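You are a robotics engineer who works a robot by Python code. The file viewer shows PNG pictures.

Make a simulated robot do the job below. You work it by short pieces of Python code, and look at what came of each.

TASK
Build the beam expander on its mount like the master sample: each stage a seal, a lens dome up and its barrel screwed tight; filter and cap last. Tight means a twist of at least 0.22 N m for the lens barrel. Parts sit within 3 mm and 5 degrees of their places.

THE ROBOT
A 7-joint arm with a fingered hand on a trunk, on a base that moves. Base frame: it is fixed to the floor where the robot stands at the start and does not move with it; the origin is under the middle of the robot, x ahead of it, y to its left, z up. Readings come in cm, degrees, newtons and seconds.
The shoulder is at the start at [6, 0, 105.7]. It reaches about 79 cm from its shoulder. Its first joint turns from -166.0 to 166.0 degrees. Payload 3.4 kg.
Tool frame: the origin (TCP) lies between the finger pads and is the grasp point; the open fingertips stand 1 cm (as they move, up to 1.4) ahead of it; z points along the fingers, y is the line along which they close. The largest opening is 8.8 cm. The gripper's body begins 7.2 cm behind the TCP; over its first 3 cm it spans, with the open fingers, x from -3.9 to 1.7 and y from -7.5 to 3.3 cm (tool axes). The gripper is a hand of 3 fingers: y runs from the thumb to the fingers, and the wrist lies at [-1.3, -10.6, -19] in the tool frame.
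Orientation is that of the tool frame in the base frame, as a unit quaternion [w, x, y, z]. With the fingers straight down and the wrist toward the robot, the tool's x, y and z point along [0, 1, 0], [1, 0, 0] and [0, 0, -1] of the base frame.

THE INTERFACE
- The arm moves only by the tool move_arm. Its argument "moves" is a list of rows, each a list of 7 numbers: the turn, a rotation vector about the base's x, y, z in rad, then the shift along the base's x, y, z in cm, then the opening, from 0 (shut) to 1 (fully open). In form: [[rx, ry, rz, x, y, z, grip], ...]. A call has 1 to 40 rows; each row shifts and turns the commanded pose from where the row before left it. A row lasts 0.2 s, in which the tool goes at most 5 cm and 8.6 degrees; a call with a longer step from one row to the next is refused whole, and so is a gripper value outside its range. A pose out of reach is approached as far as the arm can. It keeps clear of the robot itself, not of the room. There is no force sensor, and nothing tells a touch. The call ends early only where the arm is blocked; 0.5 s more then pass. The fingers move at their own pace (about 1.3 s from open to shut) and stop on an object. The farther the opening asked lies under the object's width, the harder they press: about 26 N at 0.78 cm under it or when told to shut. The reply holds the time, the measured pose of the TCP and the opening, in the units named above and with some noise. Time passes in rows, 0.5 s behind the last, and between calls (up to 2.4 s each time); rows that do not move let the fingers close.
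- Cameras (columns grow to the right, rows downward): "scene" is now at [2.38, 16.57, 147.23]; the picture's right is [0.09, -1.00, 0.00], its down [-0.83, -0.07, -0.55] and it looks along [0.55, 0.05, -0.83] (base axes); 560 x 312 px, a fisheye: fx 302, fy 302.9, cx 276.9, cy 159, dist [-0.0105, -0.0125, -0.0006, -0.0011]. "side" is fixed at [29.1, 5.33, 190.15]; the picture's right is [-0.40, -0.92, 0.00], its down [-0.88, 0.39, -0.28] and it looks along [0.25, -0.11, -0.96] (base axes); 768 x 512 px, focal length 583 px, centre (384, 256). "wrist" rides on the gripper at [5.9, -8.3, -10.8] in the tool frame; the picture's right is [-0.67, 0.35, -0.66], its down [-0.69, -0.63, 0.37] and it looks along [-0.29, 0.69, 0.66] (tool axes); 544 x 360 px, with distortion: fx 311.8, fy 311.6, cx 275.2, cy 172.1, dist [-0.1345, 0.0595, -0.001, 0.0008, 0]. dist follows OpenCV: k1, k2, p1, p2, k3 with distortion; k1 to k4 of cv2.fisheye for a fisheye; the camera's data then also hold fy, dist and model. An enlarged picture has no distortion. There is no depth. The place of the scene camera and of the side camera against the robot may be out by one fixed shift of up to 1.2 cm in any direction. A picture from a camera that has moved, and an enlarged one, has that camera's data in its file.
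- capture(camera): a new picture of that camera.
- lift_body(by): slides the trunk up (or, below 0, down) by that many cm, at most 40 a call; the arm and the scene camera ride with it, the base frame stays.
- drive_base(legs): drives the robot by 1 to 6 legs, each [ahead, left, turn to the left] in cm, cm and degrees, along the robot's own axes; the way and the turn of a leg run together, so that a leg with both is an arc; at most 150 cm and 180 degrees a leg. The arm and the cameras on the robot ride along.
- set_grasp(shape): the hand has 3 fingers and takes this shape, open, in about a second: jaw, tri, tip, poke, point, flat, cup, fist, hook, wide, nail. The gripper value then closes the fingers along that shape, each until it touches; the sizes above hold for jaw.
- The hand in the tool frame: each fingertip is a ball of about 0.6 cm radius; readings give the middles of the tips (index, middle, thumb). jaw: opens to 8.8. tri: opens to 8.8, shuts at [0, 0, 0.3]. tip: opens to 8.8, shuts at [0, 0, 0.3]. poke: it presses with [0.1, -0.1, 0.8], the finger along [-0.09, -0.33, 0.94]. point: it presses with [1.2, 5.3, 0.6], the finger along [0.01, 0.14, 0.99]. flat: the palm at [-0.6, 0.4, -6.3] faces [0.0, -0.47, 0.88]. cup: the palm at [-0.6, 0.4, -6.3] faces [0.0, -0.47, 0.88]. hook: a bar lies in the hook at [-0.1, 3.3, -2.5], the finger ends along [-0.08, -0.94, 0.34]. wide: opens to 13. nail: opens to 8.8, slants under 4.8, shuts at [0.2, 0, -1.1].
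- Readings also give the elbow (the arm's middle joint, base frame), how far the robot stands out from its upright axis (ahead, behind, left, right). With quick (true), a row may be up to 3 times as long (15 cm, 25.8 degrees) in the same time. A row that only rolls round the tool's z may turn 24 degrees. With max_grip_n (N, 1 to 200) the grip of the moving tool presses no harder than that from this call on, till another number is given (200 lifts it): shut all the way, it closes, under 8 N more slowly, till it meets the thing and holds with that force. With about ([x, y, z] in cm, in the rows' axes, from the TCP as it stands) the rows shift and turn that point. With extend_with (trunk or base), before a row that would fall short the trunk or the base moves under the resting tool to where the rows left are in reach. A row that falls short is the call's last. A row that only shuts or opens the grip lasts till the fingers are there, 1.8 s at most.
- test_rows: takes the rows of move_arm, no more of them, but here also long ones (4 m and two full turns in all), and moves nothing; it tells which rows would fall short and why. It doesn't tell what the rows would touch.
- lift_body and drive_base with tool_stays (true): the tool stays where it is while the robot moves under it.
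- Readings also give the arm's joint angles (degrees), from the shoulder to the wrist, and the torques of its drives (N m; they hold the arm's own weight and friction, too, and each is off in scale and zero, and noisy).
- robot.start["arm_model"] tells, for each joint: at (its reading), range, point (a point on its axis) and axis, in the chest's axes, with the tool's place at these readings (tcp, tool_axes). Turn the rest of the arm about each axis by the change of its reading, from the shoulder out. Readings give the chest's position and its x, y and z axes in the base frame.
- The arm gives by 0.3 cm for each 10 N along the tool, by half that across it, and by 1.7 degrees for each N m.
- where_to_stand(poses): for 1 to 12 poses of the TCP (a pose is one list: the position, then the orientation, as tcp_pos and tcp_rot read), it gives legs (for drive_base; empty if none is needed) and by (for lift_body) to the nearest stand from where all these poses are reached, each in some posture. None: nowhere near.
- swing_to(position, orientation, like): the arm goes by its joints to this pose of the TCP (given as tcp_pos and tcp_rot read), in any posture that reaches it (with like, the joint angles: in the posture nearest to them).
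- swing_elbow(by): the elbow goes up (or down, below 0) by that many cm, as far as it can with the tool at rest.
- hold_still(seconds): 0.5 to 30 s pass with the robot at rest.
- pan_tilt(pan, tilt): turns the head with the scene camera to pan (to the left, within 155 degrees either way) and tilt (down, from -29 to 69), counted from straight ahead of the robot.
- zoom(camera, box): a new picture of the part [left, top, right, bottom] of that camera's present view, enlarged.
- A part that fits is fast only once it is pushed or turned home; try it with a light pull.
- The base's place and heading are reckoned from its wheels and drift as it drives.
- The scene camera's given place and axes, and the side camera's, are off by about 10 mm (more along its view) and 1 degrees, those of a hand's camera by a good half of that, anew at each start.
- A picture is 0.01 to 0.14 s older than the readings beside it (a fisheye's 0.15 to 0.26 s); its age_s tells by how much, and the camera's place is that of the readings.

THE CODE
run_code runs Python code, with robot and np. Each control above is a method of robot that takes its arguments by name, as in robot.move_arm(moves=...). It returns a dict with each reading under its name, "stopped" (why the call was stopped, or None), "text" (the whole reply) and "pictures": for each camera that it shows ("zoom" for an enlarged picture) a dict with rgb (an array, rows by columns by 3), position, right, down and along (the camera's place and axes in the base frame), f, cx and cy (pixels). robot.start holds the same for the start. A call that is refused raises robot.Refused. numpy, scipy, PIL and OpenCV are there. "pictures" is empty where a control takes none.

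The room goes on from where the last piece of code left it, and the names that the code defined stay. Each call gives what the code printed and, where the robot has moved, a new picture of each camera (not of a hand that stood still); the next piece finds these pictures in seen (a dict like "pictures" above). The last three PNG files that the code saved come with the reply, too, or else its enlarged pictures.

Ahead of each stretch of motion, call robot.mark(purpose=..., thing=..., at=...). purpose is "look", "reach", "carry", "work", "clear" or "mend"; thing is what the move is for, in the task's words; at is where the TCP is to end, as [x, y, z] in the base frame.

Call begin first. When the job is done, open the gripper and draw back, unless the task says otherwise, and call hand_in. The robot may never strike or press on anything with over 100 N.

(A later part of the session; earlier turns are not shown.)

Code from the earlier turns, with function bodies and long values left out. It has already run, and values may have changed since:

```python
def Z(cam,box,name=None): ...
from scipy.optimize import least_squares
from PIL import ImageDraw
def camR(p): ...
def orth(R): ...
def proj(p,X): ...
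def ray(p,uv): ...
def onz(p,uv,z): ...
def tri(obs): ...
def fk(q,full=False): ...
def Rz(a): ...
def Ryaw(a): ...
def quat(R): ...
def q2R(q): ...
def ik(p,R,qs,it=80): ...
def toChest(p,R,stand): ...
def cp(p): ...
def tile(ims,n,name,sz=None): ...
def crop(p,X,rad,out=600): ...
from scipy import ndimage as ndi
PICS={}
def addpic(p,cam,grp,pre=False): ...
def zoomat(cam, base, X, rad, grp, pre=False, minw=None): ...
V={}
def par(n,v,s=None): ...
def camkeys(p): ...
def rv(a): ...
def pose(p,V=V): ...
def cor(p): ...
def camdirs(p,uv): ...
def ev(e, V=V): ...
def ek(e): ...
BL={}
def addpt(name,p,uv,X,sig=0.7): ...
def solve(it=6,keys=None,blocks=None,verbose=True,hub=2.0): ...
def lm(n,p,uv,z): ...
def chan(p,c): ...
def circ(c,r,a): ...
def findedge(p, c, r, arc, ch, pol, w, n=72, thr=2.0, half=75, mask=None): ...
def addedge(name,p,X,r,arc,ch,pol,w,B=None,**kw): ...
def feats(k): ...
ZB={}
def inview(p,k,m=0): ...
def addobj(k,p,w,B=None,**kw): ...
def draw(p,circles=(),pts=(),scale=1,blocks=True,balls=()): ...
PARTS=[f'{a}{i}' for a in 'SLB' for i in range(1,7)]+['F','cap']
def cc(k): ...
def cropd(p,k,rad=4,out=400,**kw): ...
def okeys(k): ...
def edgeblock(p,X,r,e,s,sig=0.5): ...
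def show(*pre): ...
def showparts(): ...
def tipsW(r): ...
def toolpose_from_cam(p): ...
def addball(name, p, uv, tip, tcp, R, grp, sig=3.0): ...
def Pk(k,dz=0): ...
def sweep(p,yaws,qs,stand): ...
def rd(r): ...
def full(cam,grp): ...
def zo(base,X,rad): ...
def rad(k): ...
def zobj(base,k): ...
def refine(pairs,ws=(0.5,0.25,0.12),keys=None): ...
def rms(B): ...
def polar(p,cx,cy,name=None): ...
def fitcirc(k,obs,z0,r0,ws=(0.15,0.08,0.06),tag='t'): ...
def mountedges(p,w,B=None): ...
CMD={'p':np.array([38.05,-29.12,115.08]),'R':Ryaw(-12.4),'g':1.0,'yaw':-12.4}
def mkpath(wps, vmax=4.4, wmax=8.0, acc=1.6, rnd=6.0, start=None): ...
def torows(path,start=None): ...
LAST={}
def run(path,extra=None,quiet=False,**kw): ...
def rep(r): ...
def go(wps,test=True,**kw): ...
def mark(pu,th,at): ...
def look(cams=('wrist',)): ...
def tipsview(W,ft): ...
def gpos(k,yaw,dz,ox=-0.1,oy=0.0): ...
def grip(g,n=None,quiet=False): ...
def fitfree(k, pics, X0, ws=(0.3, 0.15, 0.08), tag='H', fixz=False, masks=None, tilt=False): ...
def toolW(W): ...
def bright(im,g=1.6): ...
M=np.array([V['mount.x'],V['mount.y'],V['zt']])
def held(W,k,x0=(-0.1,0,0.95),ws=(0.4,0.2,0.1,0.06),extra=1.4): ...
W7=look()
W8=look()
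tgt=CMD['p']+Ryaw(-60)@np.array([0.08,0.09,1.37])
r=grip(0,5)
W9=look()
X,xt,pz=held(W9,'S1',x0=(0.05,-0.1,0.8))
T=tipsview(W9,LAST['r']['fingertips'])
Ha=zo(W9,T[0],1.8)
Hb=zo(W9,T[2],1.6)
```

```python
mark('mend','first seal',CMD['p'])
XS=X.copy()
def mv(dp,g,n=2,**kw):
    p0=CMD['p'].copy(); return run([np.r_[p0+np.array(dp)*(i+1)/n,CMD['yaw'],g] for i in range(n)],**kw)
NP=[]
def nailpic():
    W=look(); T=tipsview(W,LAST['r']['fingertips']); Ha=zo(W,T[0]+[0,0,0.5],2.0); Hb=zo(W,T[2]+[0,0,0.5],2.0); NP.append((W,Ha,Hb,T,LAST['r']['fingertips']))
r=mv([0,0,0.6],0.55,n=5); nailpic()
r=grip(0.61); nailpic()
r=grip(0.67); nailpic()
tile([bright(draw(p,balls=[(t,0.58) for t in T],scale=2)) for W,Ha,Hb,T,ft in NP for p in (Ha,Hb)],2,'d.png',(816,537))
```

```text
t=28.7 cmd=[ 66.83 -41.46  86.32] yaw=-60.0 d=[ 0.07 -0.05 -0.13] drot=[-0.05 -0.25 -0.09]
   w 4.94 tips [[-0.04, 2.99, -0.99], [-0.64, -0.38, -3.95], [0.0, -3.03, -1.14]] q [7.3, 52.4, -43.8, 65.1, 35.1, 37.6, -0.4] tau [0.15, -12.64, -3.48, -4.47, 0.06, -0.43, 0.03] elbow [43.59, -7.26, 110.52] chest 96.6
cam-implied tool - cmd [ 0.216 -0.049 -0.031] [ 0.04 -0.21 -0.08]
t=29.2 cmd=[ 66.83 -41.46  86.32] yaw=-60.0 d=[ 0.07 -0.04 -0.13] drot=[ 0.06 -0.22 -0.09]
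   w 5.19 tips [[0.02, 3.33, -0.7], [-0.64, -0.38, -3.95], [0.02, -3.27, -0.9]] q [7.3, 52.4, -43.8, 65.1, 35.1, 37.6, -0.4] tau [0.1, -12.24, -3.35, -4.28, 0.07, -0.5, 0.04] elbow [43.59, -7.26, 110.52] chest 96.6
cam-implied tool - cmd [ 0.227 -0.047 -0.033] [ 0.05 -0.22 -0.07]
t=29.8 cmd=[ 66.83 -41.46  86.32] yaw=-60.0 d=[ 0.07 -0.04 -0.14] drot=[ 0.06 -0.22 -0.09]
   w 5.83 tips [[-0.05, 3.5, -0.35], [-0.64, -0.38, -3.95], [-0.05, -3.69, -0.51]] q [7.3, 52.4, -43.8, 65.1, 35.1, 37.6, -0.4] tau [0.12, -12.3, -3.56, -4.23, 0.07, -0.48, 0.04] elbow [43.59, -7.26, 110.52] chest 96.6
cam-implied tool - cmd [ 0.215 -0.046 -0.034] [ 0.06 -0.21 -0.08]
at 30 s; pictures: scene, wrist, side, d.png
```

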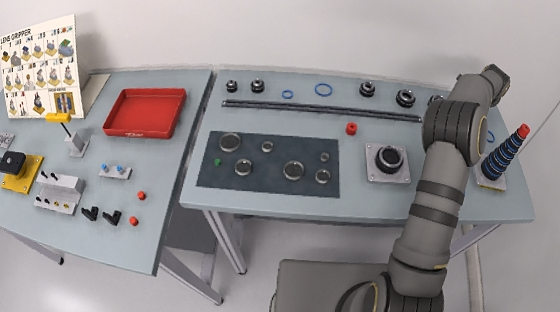

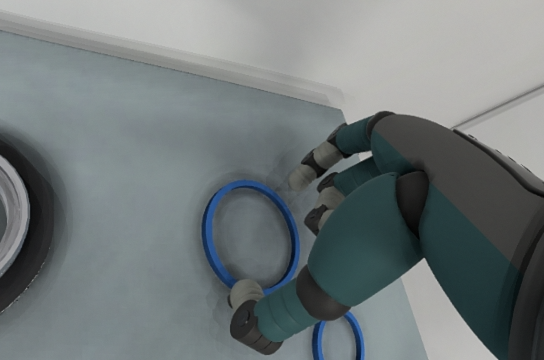

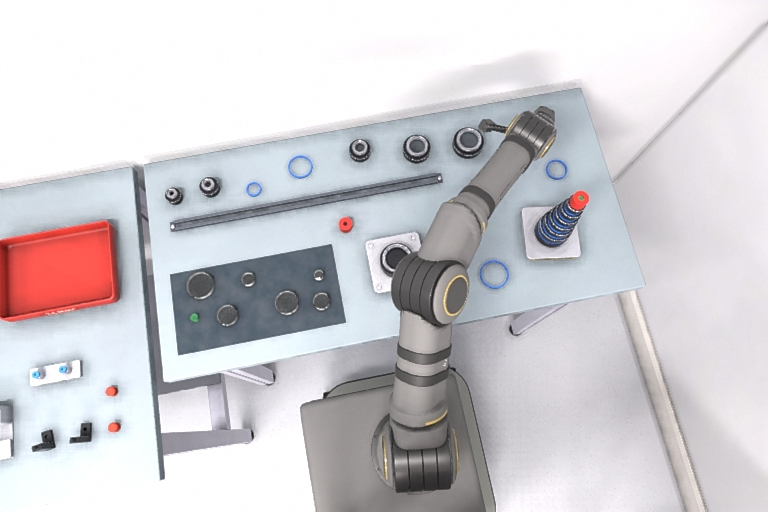

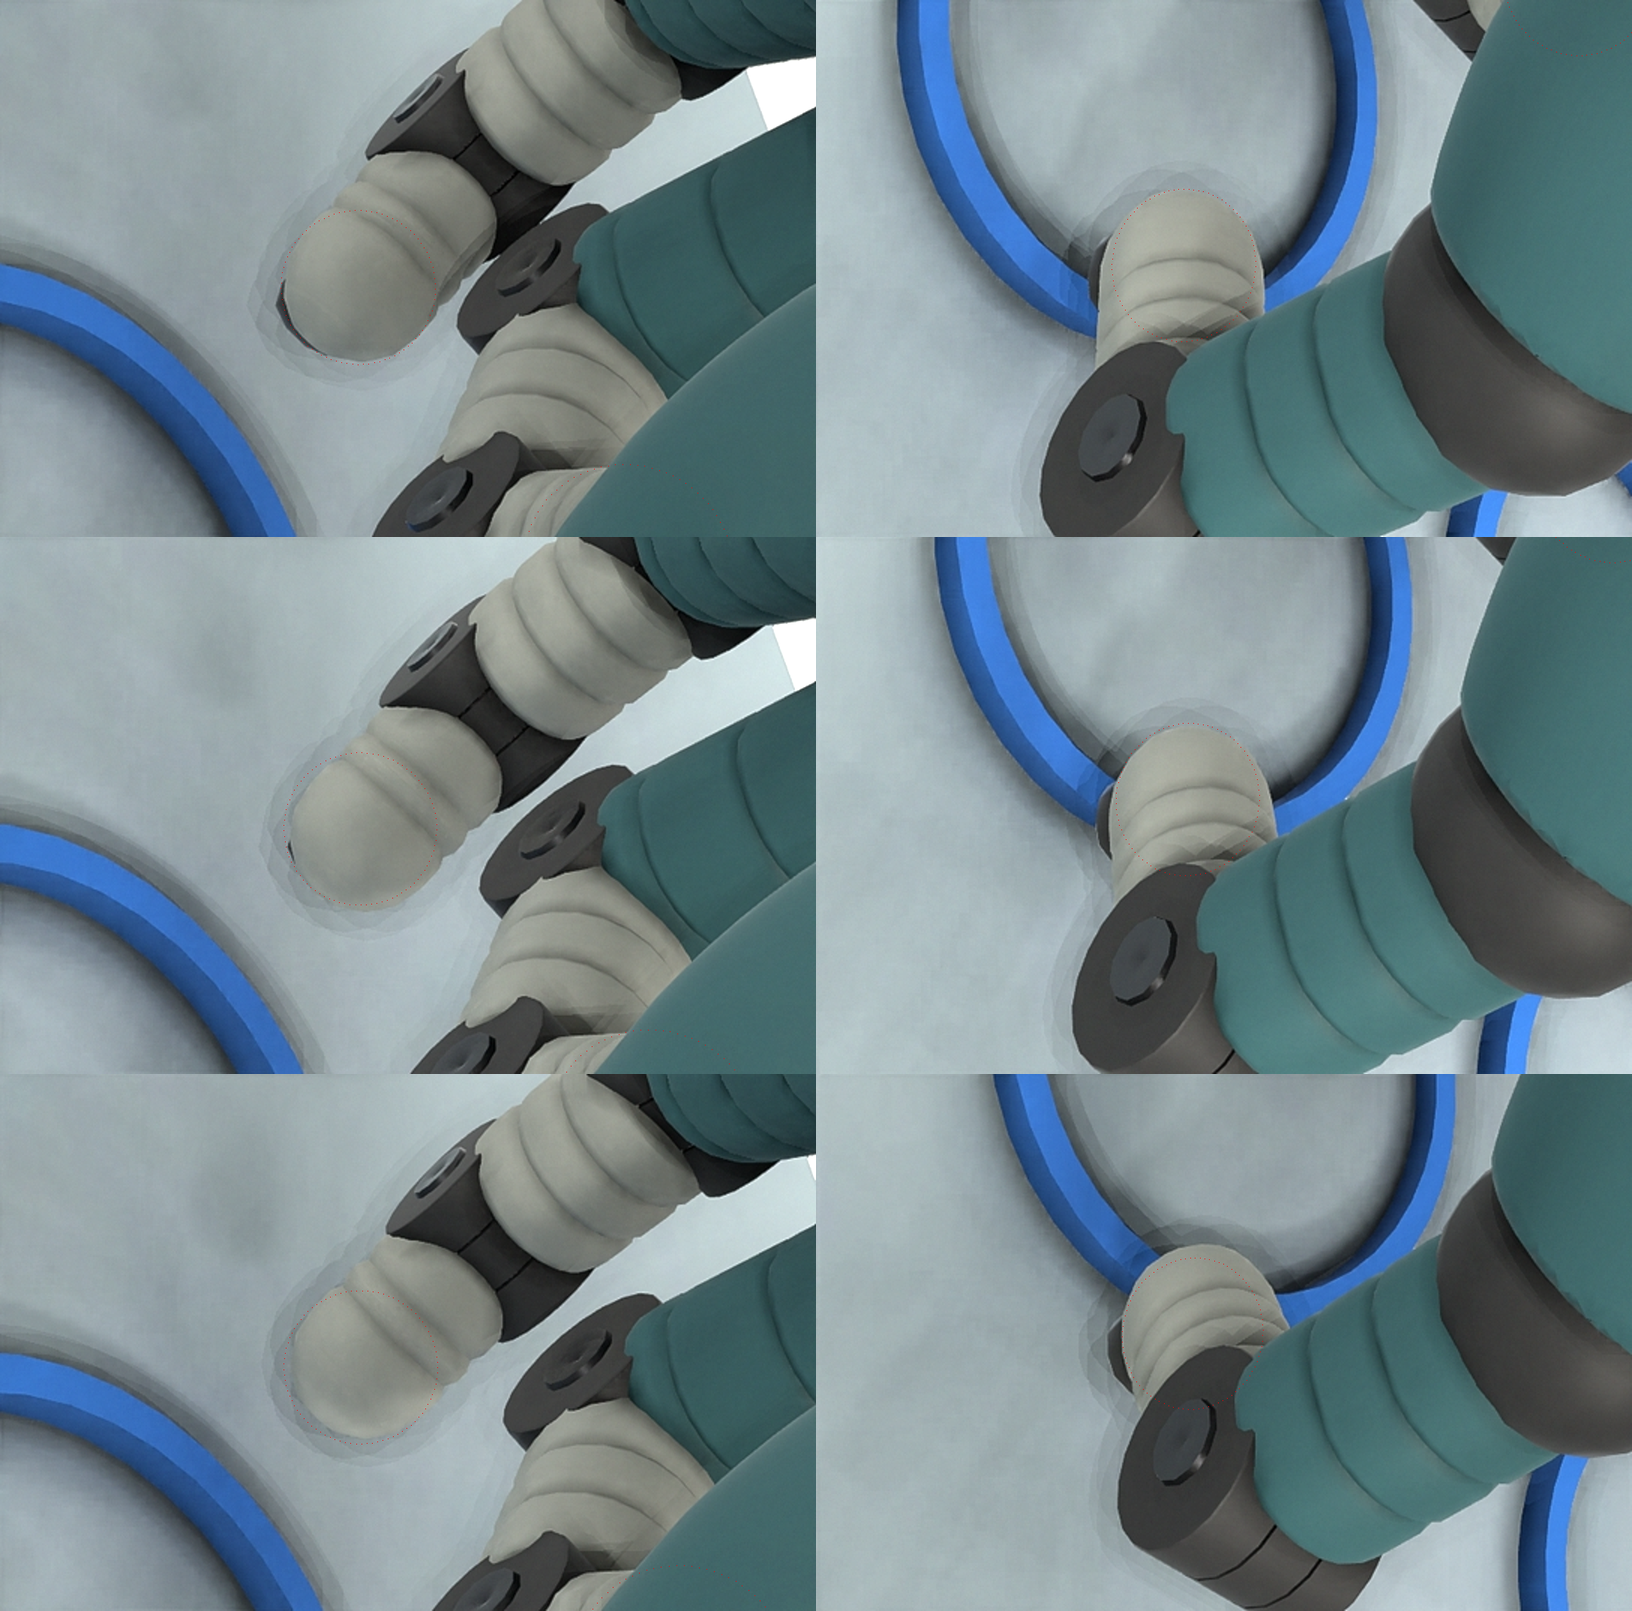

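```python
W=NP[-1][0]; X,xt,pz=held(W,'S1',x0=(0.05,-0.1,1.25))
tgt=CMD['p']+Ryaw(-60)@np.array([xt[0]+0.02,xt[1]+0.08,xt[2]+0.2])
mark('reach','first seal',tgt)
p0=CMD['p'].copy()
path=[np.r_[p0+(tgt-p0)*np.array([a,a,b]),-60,0.71] for a,b in[(0.6,0.1),(1,0.3),(1,0.55),(1,0.75),(1,0.9),(1,1)]]
r=run(path); nailpic()
r=grip(0,5)
W=look(); X,xt,pz=held(W,'S1',x0=(0.0,-0.1,-0.1))
T=tipsview(W,LAST['r']['fingertips']); print(np.array(T)-X, np.linalg.norm((np.array(T)-X)[:,:2],axis=1))
Ha=zo(W,T[0],1.8); Hb=zo(W,T[2],1.6)
tile([bright(draw(p,balls=[(t,0.58) for t in T],scale=2)) for p in (pz,Ha,Hb)],2,'e.png',(816,537))
```

```text
held S1 in tool [ 0.046 -0.087  1.165] world [ 67.047 -41.406  85.121] {'H:of@121': 0.23, 'H:on@121': 0.47, 'H:if@121': 0.29, 'H:in@121': 0.77}
t=31.1 cmd=[ 66.88 -41.42  84.95] yaw=-60.0 d=[0.07 0.06 0.5 ] drot=[ 0.14 -0.08 -0.09]
   w 6.19 tips [[0.01, 3.71, -0.21], [-0.64, -0.38, -3.95], [0.14, -3.69, -0.29]] q [7.5, 53.0, -43.2, 65.5, 35.3, 36.8, -0.5] tau [0.71, -7.19, -1.48, -1.64, -0.09, 0.26, 0.02] elbow [44.02, -7.36, 110.35] chest 96.62
cam-implied tool - cmd [0.035 0.012 0.477] [ 0.19 -0.26 -0.11]
t=31.9 cmd=[ 66.88 -41.42  84.95] yaw=-60.0 d=[0.09 0.03 0.11] drot=[ 0.06 -0.22 -0.2 ]
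   w 5.43 tips [[-0.02, 3.15, -0.65], [-0.73, -0.36, -4.11], [-0.01, -3.31, -0.68]] q [7.3, 53.0, -43.0, 66.2, 35.4, 35.9, -0.7] tau [-0.16, -10.62, -2.82, -3.16, -0.03, 0.08, 0.05] elbow [44.02, -7.36, 110.35] chest 96.6
cam-implied tool - cmd [ 0.108 -0.091  0.078] [ 0.02 -0.23 -0.12]
held S1 in tool [ 0.066 -0.045 -0.009] world [ 67.027 -41.441  85.042] {'H:of@126': 0.68, 'H:on@126': 0.47, 'H:if@126': 0.3, 'H:in@126': 0.74}
[[ 1.51452356 -2.81331009  0.64586219]
 [-0.86341695 -0.12469113  4.09731507]
 [-1.69506821  2.79300392  0.66493808]] [3.1950736  0.87237418 3.26712827]
at 32 s; pictures: scene, wrist, side, e.png
```

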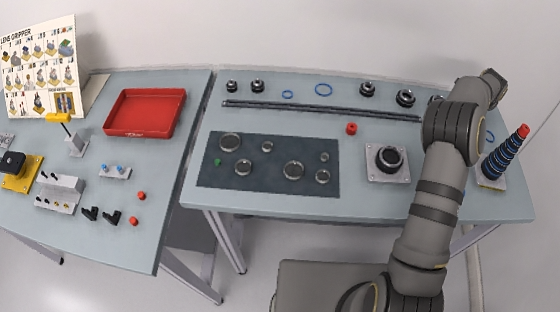

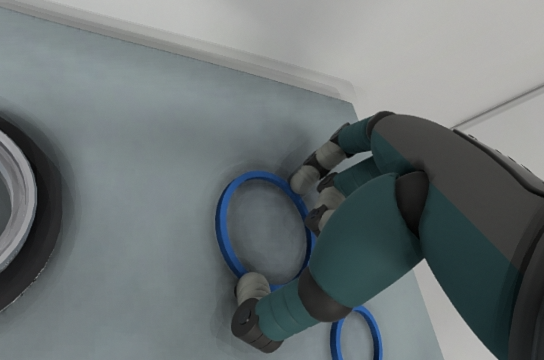

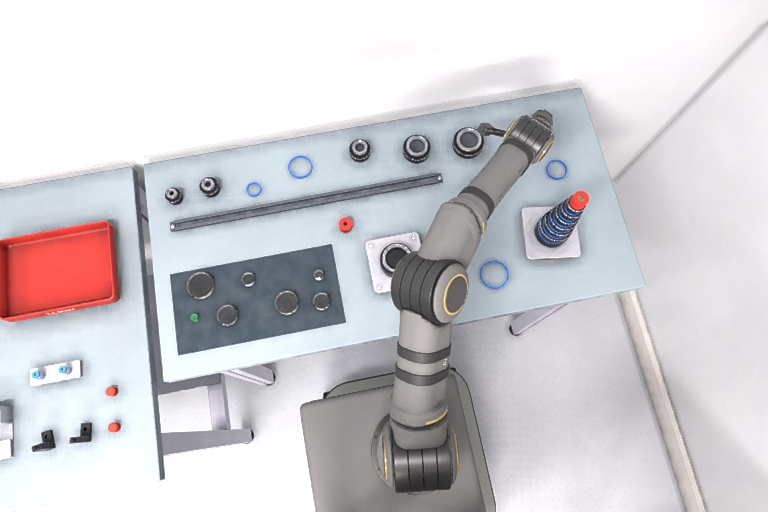

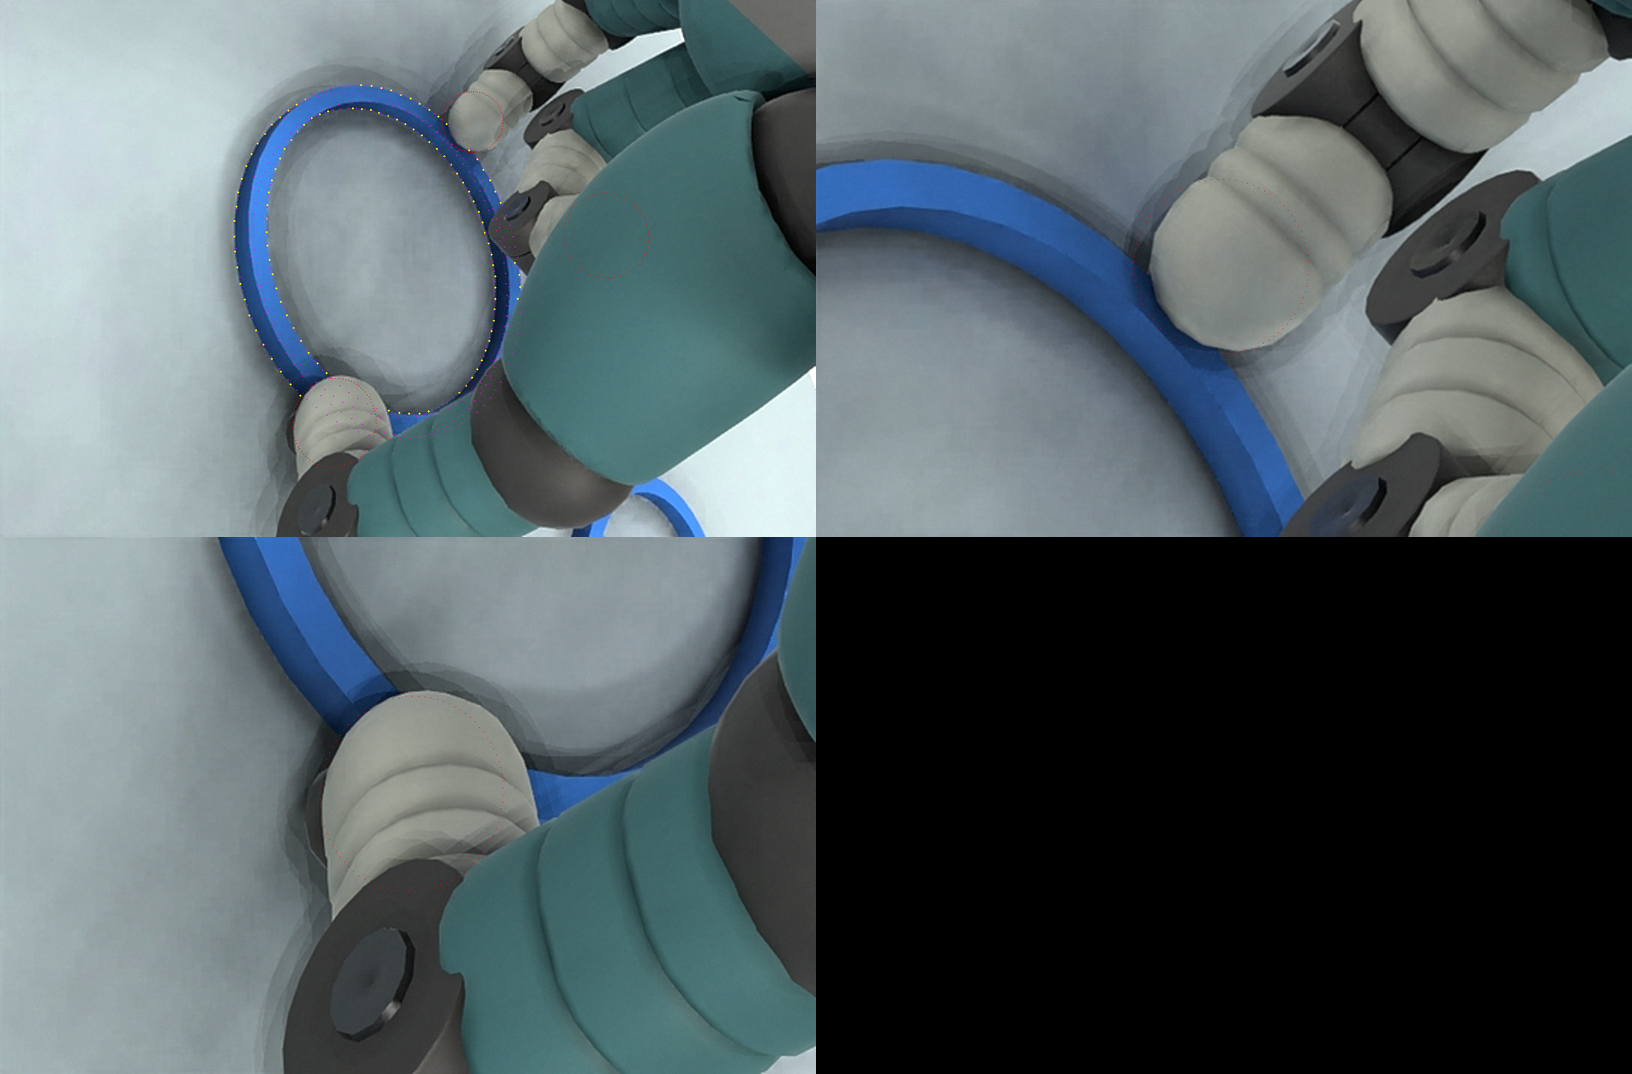

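```python
mark('carry','first seal',M+[0,0,3.0])
r=go([(CMD['p']+[0,0,1.6],-60,0)],vmax=0.8,acc=0.5)
W=look(); X,xt,pz=held(W,'S1',x0=(0.0,-0.1,0.0) if r['gripper_width']>5 else (0,-0.1,1.5))
T=tipsview(W,LAST['r']['fingertips']); print(np.array(T)-X, np.linalg.norm((np.array(T)-X)[:,:2],axis=1))
tile([bright(draw(pz,scale=2))],1,'d.png')
```

```text
t=33.1 cmd=[ 66.88 -41.42  86.55] yaw=-60.0 d=[ 0.05 -0.08 -0.15] drot=[ 0.17 -0.19 -0.2 ]
   w 5.37 tips [[0.01, 2.95, -0.8], [-0.63, -0.29, -4.77], [-0.01, -3.15, -0.73]] q [7.3, 52.1, -43.7, 65.0, 34.7, 37.9, -0.1] tau [0.57, -12.52, -3.61, -4.61, 0.06, -0.39, 0.06] elbow [43.5, -6.91, 110.45] chest 96.6
cam-implied tool - cmd [-0.038 -0.01   0.037] [ 0.08 -0.24 -0.11]
held S1 in tool [0.08  0.013 0.227] world [ 66.923 -41.403  86.366] {'H:of@130': 1.28, 'H:on@130': 0.94, 'H:if@130': 1.15, 'H:in@130': 1.34}
[[ 1.39859971 -2.5823263   1.02909041]
 [-0.78758054 -0.09749415  4.99322022]
 [-1.65800773  2.69656586  0.95327157]] [2.93674825 0.79359197 3.16551056]
at 33 s; pictures: scene, wrist, side, d.png
```

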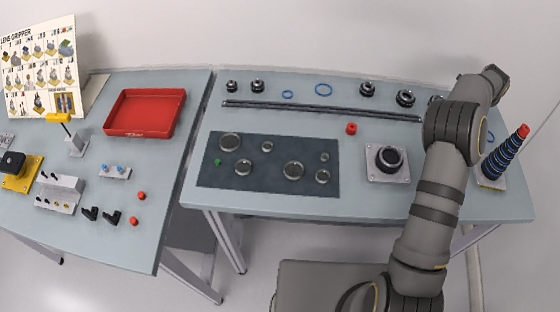

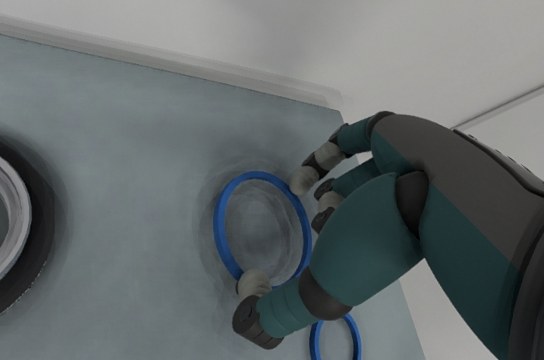

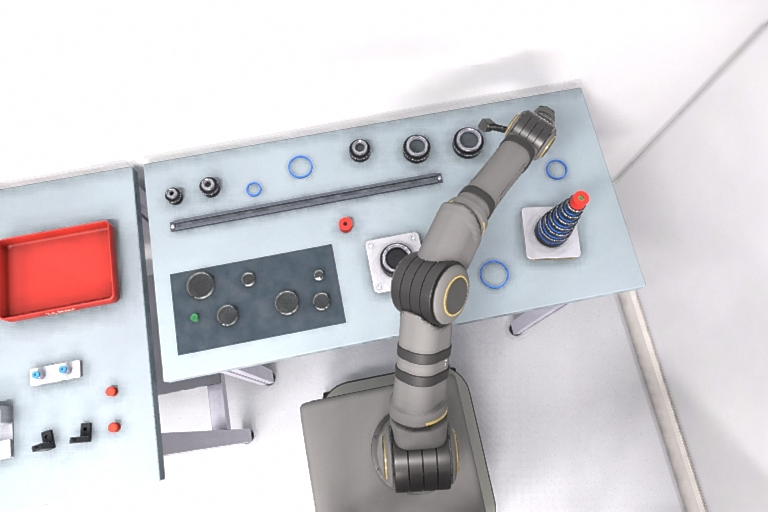

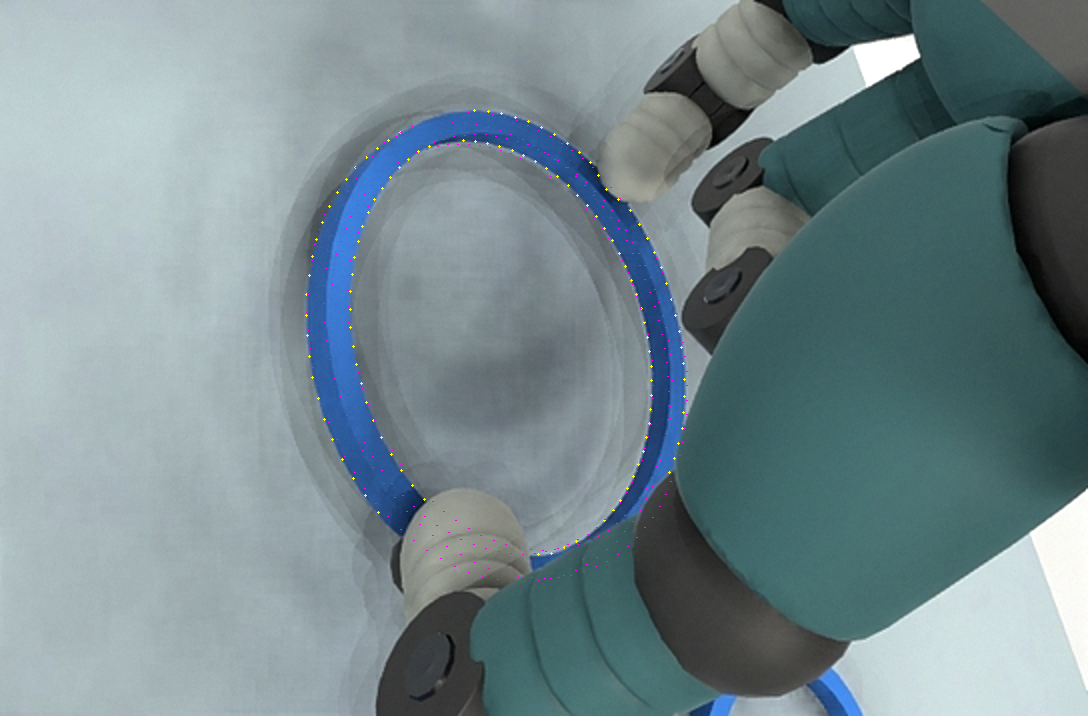

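```python
for i in range(3): V[f'fix.t{i}']=0.; V[f'fix.r{i}']=0.
def ofeats(k):
    out=[]
    for n,X,r,arc,ch,pol in feats(k):
        out.append((n,ev([a for a in X[2] if a not in ZB[k]]+[0.]),ev(r),arc,ch,pol))
    return out
def inframe(p,X,Ro):
    pos,Mc=pose(p); q=dict(p); q.pop('R0',None); q['position']=Ro.T@(pos-X); q['right'],q['down'],q['along']=(Ro.T@Mc).T; q['cam']='fix'; q['grp']='none'; q['pre']=False; q['id']=-1; return q
def fitpose(F,pics,X0,t0=(0,0),ws=(0.3,0.15,0.08,0.06),tsig=10.,zsig=None,half=80,verbose=True,mask=None):
    x=np.r_[X0,t0].astype(float)
    for p in pics:
        for f in F: chan(p,f[4])
    for w in ws:
        E=[]; Ro=rv([x[3],x[4],0])
        for p in pics:
            q=inframe(p,x[:3],Ro); pos,Mc=pose(p)
            for n,z,r_,arc,ch,pol in F:
                e,s=findedge(q,[0,0,z],r_,arc,ch,pol,w,half=half,n=120,mask=mask)
                if len(e)>=6:
                    D=camdirs(p,e)@Mc.T; t0_=(z-q['position'][2])/(D@Ro)[:,2]; E.append((p,n,z,r_,e,s,pos,D,t0_))
        def res(x,split=False):
            Ro=rv([x[3],x[4],0]); out=[]
            for p,n,z,r_,e,s,pos,D,t0_ in E:
                o=Ro.T@(pos-x[:3]); d=D@Ro; t=(z-o[2])/d[:,2]
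                out.append((np.hypot(o[0]+d[:,0]*t,o[1]+d[:,1]*t)-r_)*s*t0_/t)
            if split: return out
            out.append(x[3:]/tsig*1.5)
            if zsig: out.append([(x[2]-X0[2])/zsig*1.5])
            return np.concatenate(out)
        sol=least_squares(res,x,loss='soft_l1',f_scale=0.4,x_scale=[0.01,0.01,0.01,0.3,0.3]); x=sol.x
    rr=res(x,True)
    if verbose: print('  fit',x.round(3),{f"{e[0]['cam'][:2]}{e[1]}":(len(a),round(float(np.median(np.abs(a))),2)) for e,a in zip(E,rr)})
    ims=[]
    for p in pics:
        q=inframe(p,x[:3],rv([x[3],x[4],0])); im=draw(q,circles=[([0,0,f[1]],f[2]) for f in F],scale=2,blocks=False); d=ImageDraw.Draw(im)
        for e in E:
            if e[0] is p:
                for u in e[4]*2: d.ellipse([u[0]-1.5,u[1]-1.5,u[0]+.5,u[1]+.5],fill=(255,255,0))
        ims.append(im)
    return x,ims
x,ims=fitpose(ofeats('S1'),[pz],X); t,R=toolW(W); print('in tool',R.T@(x[:3]-t),'tilt in tool',R.T@np.r_[x[3:],0])
print(np.array(T)-x[:3])
tile([bright(i) for i in ims],1,'d.png')
```

```text
fit [ 66.91  -41.302  86.474   0.196  -2.201] {'wrof': (48, 0.35), 'wron': (43, 0.44), 'wrif': (60, 0.32), 'wrin': (46, 0.36)}
in tool [ 0.11884231 -0.08047542  0.11889787] tilt in tool [-0.92740371  2.00607399 -0.00215196]
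[[ 1.41178854 -2.68293294  0.92126284]
 [-0.77439171 -0.19810079  4.88539264]
 [-1.64481889  2.59595923  0.84544399]]
at 33 s; pictures: d.png
```

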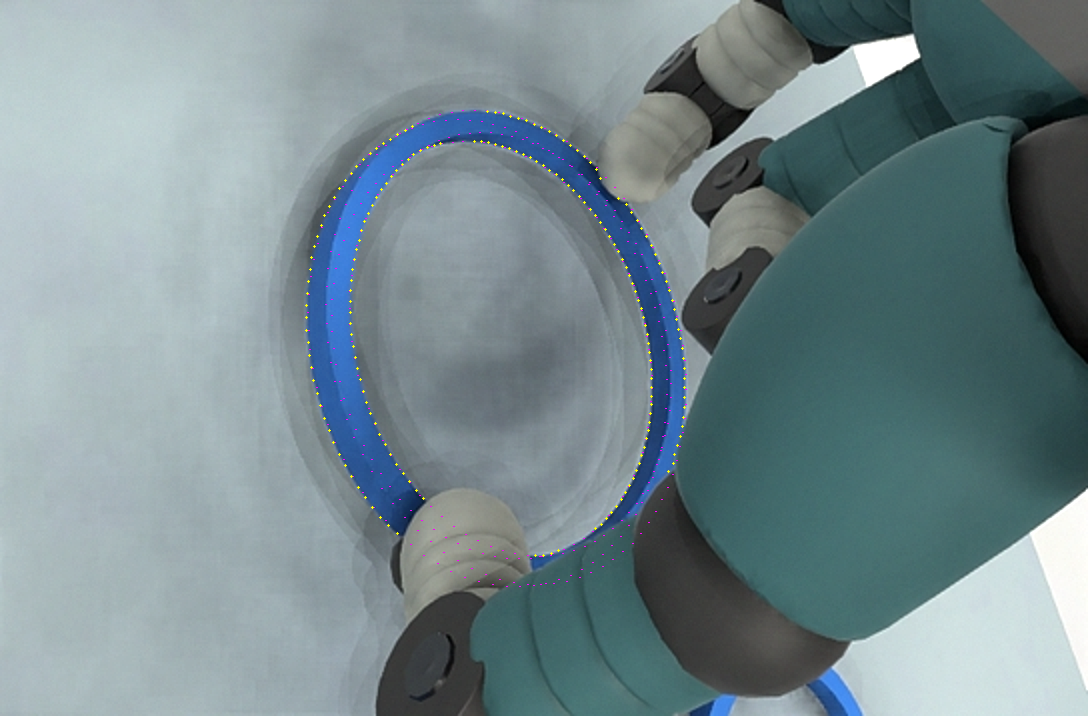

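```python
HT=R.T@(x[:3]-t); HTILT=R.T@np.r_[x[3:],0]
YM=30
M=np.array([V['mount.x'],V['mount.y'],85.1])
hov=M+[0,0,3.8+0.8]-Ryaw(YM)@HT
r=go([(CMD['p']+[0,0,5.5],-60,0),((hov[0],hov[1],92.5),YM,0),(hov,YM,0)],vmax=3.8,wmax=7.5,acc=1.2,rnd=4)
```

```text
t=37.4 cmd=[54.57 -7.98 89.82] yaw=30.0 d=[ 0.15  0.04 -0.14] drot=[ 0.14 -0.21 -0.1 ]
   w 5.37 tips [[0.01, 2.95, -0.8], [-0.63, -0.29, -4.77], [-0.01, -3.15, -0.73]] q [0.8, -7.1, -22.5, 130.2, 43.1, 48.4, -93.0] tau [0.13, -3.89, -0.09, -4.8, 0.42, 0.1, 0.02] elbow [23.35, 1.31, 123.04] chest 96.76
at 37 s; pictures: scene, wrist, side
```

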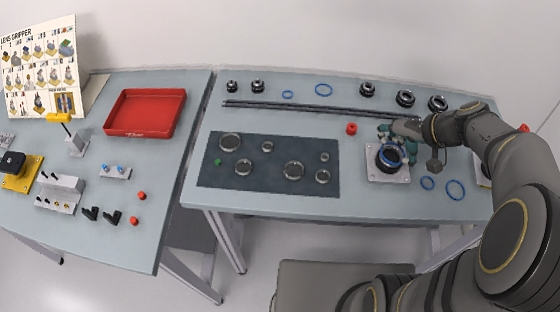

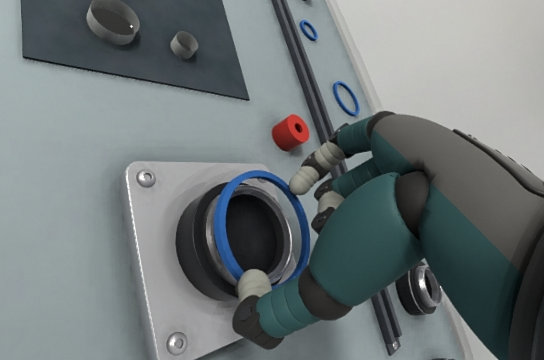

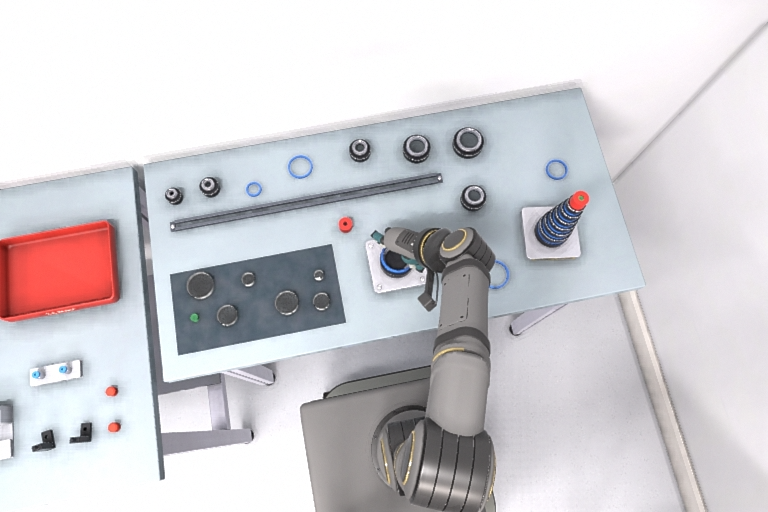

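```python
W,C,S=look(('wrist','scene','side'))
pw=[(k,zobj(W,k)) for k in ['L2','L6','cap','S3','S6','mount']]
pc=[(k,zobj(C,k)) for k in ['S2','S5','S3','S6','cap','L1','L2','L4','B4','mount']]
Bw=refine(pw); Bc=refine(pc)
solve(5); show('wrist.','z',W['grp']+'.',C['grp']+'.'); print(rms(Bw))
def heldfit(k,cams,HT,tilt=(0,0),F=None,extra=1.2,**kw):
    t,R=toolW(cams[0]); X0=t+R@np.array(HT); pics=[zo(c,X0+[0,0,0.5],rad(k)+extra) for c in cams]
    x,ims=fitpose(F or ofeats(k),pics,X0,tilt,**kw); return x,ims,pics
x,ims,pics=heldfit('S1',[W,C,S],HT,(Ryaw(YM)@HTILT)[:2])
for p in pics: fitpose(ofeats('S1'),[p],x[:3],x[3:],zsig=None if p['cam']=='wrist' else 0.01,tsig=10 if p['cam']=='wrist' else 1)
M=np.array([V['mount.x'],V['mount.y'],V['zt']]); print('M',M,'offset',x[:3]-M)
t,R=toolW(W); print('in tool',R.T@(x[:3]-t))
tile([bright(i,1.2) for i in ims]+[draw(dict(pw)['mount'],scale=2)],2,'d.png',(900,640))
```

```text
cam-implied tool - cmd [ 0.162 -0.06  -0.127] [ 0.09 -0.07 -0.14]
cost 610.1 iters 4 n 178
wrist. {'t0': (0.038, 0.036), 'r0': (0.251, 0.093), 't1': (-0.024, 0.043), 'r1': (-0.114, 0.074), 't2': (-0.508, 0.07), 'r2': (-0.118, 0.094)}
z {'t': (85.13, 0.077), 's': (86.553, 0.081), 'mc': (103.2, 0.103), 'r': (85.517, 0.102)}
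w16. {'t0': (-0.053, 0.05), 'r0': (0.016, 0.064), 't1': (0.031, 0.048), 'r1': (-0.06, 0.064), 't2': (0.112, 0.037), 'r2': (-0.084, 0.065)}
s16. {'t0': (-0.019, 0.041), 'r0': (-0.001, 0.07), 't1': (0.024, 0.041), 'r1': (-0.002, 0.07), 't2': (0.019, 0.037), 'r2': (-0.01, 0.074)}
{'L2:on@134': 1.85, 'L6:of@135': 0.37, 'L6:on@135': 0.35, 'L6:in@135': 0.24, 'cap:of@136': 0.18, 'cap:on@136': 0.2, 'S3:of@137': 0.16, 'S3:on@137': 0.56, 'S3:if@137': 0.26, 'S3:in@137': 0.58, 'S6:of@138': 0.1, 'S6:on@138': 0.63, 'S6:if@138': 0.32, 'S6:in@138': 0.94, 'mount:on@139': 0.13}
  fit [54.537 -7.887 89.695  4.599  1.098] {'wrof': (54, 0.59), 'wron': (44, 0.69), 'wrif': (60, 1.04), 'wrin': (37, 2.3), 'scof': (46, 0.93), 'scon': (43, 1.55), 'scif': (57, 0.13), 'scin': (57, 0.38), 'sion': (54, 2.03), 'siif': (6, 2.16), 'siin': (54, 1.39)}
  fit [54.559 -7.902 89.715  4.169  1.54 ] {'wrof': (50, 0.54), 'wron': (41, 1.95), 'wrif': (60, 0.46), 'wrin': (48, 0.72)}
  fit [54.525 -7.869 89.695  4.482  1.247] {'scof': (46, 0.45), 'scon': (52, 1.63), 'scif': (57, 0.34), 'scin': (57, 0.84)}
  fit [54.462 -7.825 89.695  8.255  4.734] {'sion': (55, 0.95), 'siif': (7, 0.46), 'siin': (54, 1.25)}
M [54.57398975 -7.86446122 85.12969632] offset [-0.03718095 -0.02243141  4.56548239]
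in tool [ 0.19058791 -0.06464118  0.1196269 ]
at 37 s; pictures: d.png
```

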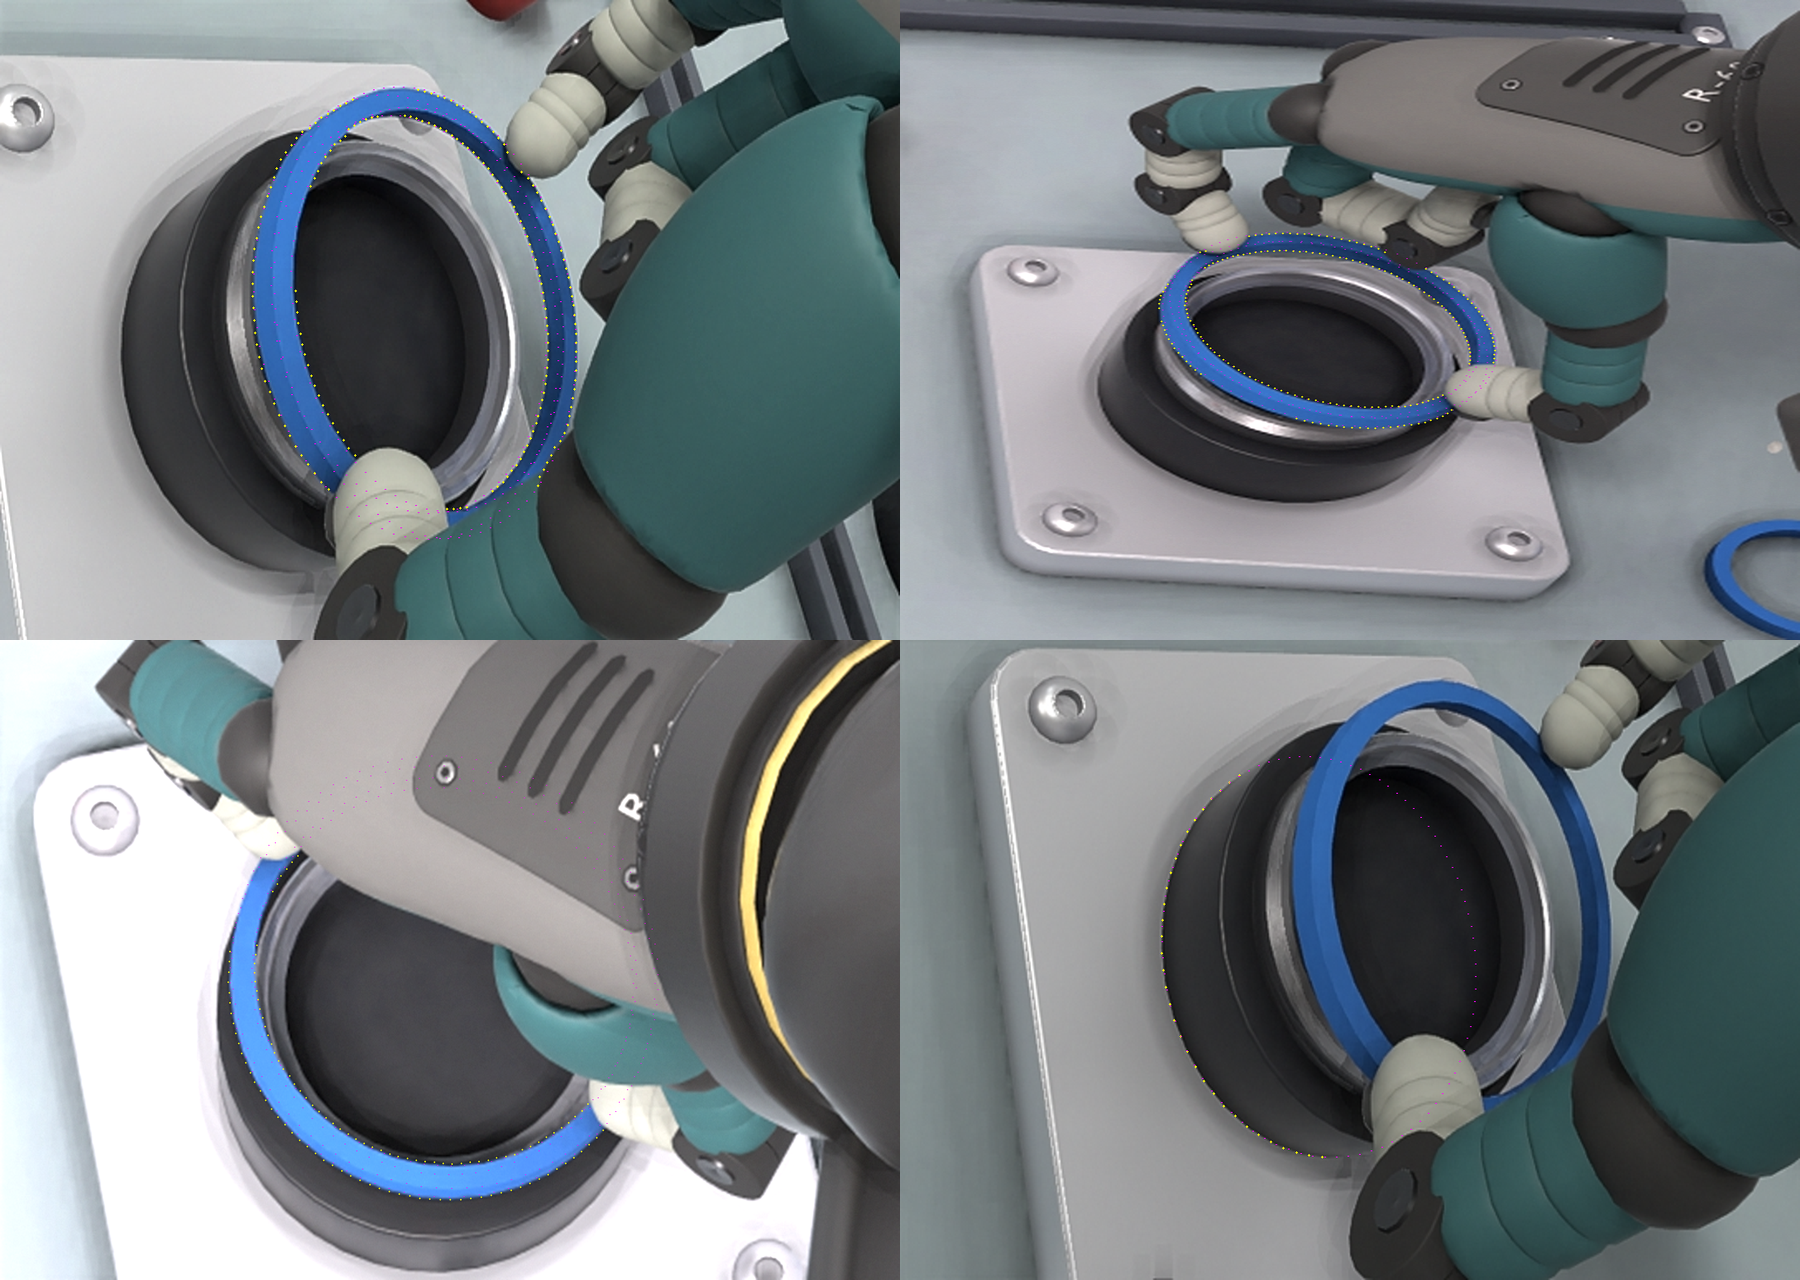

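```python
def chan(p,c):
    key='ch2_'+c
    if key not in p:
        a=p['rgb'].astype(np.float32); R,G,B=a[...,0],a[...,1],a[...,2]
        x={'lum':lambda:(R+G+B)/3,'blue':lambda:B-R,'red':lambda:R-G,'green':lambda:2*G-R-B,'lens':lambda:R}[c]()
        p[key]=ndi.gaussian_filter(x,0.8)
    return p[key]
for (n,i) in list(BL):
    if ':' in n and n.split(':')[0] in PARTS and n.split(':')[0][0] in 'ScF':
        k,fn_=n.split(':')
        for f in feats(k):
            if f[0]==fn_: addedge(n,PICS[i],*f[1:],0.07)
BL.pop(('L2:on',134),None)
solve(4); show('wrist.','z','S.',W['grp']+'.'); showparts()
print(np.mean(list(rms({k:v for k,v in BL.items() if k[0][0]=='S'}).values())))
x,ims=fitpose(ofeats('S1'),pics,x[:3],x[3:],ws=(0.1,0.06))
for p in pics: fitpose(ofeats('S1'),[p],x[:3],x[3:],ws=(0.06,),zsig=None if p['cam']=='wrist' else 0.01,tsig=10 if p['cam']=='wrist' else 1)
M=np.array([V['mount.x'],V['mount.y'],V['zt']]); print('M',M,'offset',x[:3]-M)
```

```text
cost 1085.8 iters 4 n 178
wrist. {'t0': (0.05, 0.036), 'r0': (0.229, 0.093), 't1': (-0.028, 0.043), 'r1': (-0.134, 0.074), 't2': (-0.499, 0.07), 'r2': (-0.085, 0.094)}
z {'t': (85.118, 0.077), 's': (86.544, 0.081), 'mc': (103.199, 0.103), 'r': (85.506, 0.102)}
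S. {'h': (0.392, 0.003)}
w16. {'t0': (-0.052, 0.05), 'r0': (0.007, 0.064), 't1': (0.036, 0.048), 'r1': (-0.106, 0.064), 't2': (0.097, 0.037), 'r2': (-0.081, 0.065)}
S1 {'x': 67.693, 'y': -42.481, 'ro': 2.938, 'ri': 2.653}
S2 {'x': 45.605, 'y': -23.44, 'ro': 2.634, 'ri': 2.354}
S3 {'x': 79.54, 'y': 1.394, 'ro': 2.338, 'ri': 2.056}
S4 {'x': 59.474, 'y': -43.74, 'ro': 2.044, 'ri': 1.75}
S5 {'x': 48.622, 'y': -16.48, 'ro': 1.737, 'ri': 1.455}
S6 {'x': 78.72, 'y': 11.186, 'ro': 1.44, 'ri': 1.157}
L1 {'x': 64.707, 'y': 26.36, 'r': 2.341, 'h': 0.908}
L2 {'x': 55.552, 'y': 13.191, 'r': 2.042, 'h': 0.917}
L3 {'x': 57.616, 'y': 23.695, 'r': 1.743, 'h': 0.916}
L4 {'x': 53.331, 'y': 7.399, 'r': 1.443, 'h': 0.92}
L5 {'x': 62.366, 'y': 18.062, 'r': 1.143, 'h': 0.916}
L6 {'x': 58.013, 'y': 6.044, 'r': 0.846, 'h': 0.92}
B1 {'x': 71.03, 'y': -30.228, 'r': 2.947, 'hw': 1.499}
B2 {'x': 73.813, 'y': -20.542, 'r': 2.654, 'hw': 1.498}
B3 {'x': 60.335, 'y': -26.173, 'r': 2.354, 'hw': 1.498}
B4 {'x': 77.796, 'y': -10.359, 'r': 2.053, 'hw': 1.5}
B5 {'x': 82.02, 'y': 18.612, 'r': 1.752, 'hw': 1.501}
B6 {'x': 82.932, 'y': 25.363, 'r': 1.452, 'hw': 1.502}
F {'x': 59.493, 'y': 29.163, 'r': 0.643, 'h': 0.919}
cap {'x': 64.86, 'y': -2.022, 'r': 1.245, 'h': 1.893}
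mount {'x': 54.591, 'y': -7.865, 'z0': 86.317, 'r': 3.1, 'hs': 3.585, 'rb': 2.141, 'hb': 2.853, 'ht': 3.8}
0.5149999999999999
  fit [54.564 -7.885 89.657  4.274  0.975] {'wrof': (56, 0.31), 'wron': (44, 0.18), 'wrif': (60, 1.2), 'wrin': (47, 1.71), 'scof': (46, 0.63), 'scon': (58, 1.05), 'scif': (57, 0.28), 'scin': (56, 0.18), 'sion': (54, 1.31), 'siif': (6, 1.18), 'siin': (53, 0.69)}
  fit [54.56  -7.9   89.692  4.339  1.13 ] {'wrof': (56, 0.52), 'wron': (44, 0.86), 'wrif': (60, 0.48), 'wrin': (47, 0.6)}
  fit [54.549 -7.869 89.657  4.094  1.092] {'scof': (46, 0.19), 'scon': (58, 0.46), 'scif': (57, 0.17), 'scin': (56, 0.48)}
  fit [54.514 -7.858 89.657  6.454  2.854] {'sion': (54, 0.48), 'siif': (6, 0.58), 'siin': (53, 0.66)}
M [54.59130591 -7.86547294 85.11806969] offset [-0.02717595 -0.01961516  4.53901642]
at 37 s; pictures: none, as the robot has not moved
```

```python
r=go([(CMD['p']+[0.03,0.02,-1.25],YM,0)],vmax=0.4,acc=0.3)
def locate(cams,lmw=('cap','L6','S3','mount'),lmc=('S2','S5','cap','L2','mount')):
    for c in cams:
        if c['cam']=='side': continue
        ps=[(k,zobj(c,k)) for k in (lmw if c['cam']=='wrist' else lmc) if inview(c,k,4)]
        B=refine(ps,ws=(0.35,0.21,0.1)); ks=[n for n in camkeys(c) if n.startswith(c['grp']+'.')]
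        solve(4,keys=ks,blocks=B,verbose=False); c['lm']=ps
        rr=rms(B); print(' ',c['cam'],[k for k,p in ps],'corr',[round(float(V[n]),2) for n in ks],'bad',{k:v for k,v in rr.items() if v>0.9})
cams=look(('wrist','scene','side')); locate(cams)
x,ims,pics=heldfit('S1',cams,HT,x[3:]); print('offset',x[:3]-M)
tile([bright(i,1.2) for i in ims[:2]],2,'d.png',(900,640))
```

```text
t=38.8 cmd=[54.6  -7.96 88.57] yaw=30.0 d=[ 0.12 -0.06 -0.02] drot=[ 0.14 -0.21 -0.1 ]
   w 5.37 tips [[0.01, 2.95, -0.8], [-0.63, -0.29, -4.77], [-0.01, -3.15, -0.73]] q [0.7, -5.6, -22.9, 131.1, 45.3, 47.1, -95.8] tau [0.0, -4.89, -0.14, -4.22, 0.34, -0.03, 0.01] elbow [23.9, 0.93, 123.17] chest 96.76
cam-implied tool - cmd [ 0.172 -0.125  0.024] [ 0.08 -0.08 -0.17]
  wrist ['cap', 'L6', 'S3', 'mount'] corr [-0.07, 0.06, 0.03, 0.01, -0.13, -0.06] bad {}
  scene ['S2', 'S5', 'cap', 'L2', 'mount'] corr [-0.01, 0.01, 0.04, 0.02, 0.01, -0.0] bad {'S2:on@160': 1.47, 'S2:if@160': 1.41, 'S5:on@161': 1.51, 'S5:if@161': 1.55}
  fit [54.526 -7.844 88.717  9.77   1.462] {'wrof': (7, 1.08), 'wron': (41, 1.96), 'wrif': (16, 0.86), 'wrin': (43, 1.17), 'scof': (42, 1.07), 'scon': (60, 0.99), 'scif': (9, 1.01), 'scin': (42, 1.09), 'sion': (58, 0.56), 'siin': (57, 1.11)}
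offset [-0.06485246  0.02119528  3.59932552]
at 39 s; pictures: scene, wrist, side, d.png
```

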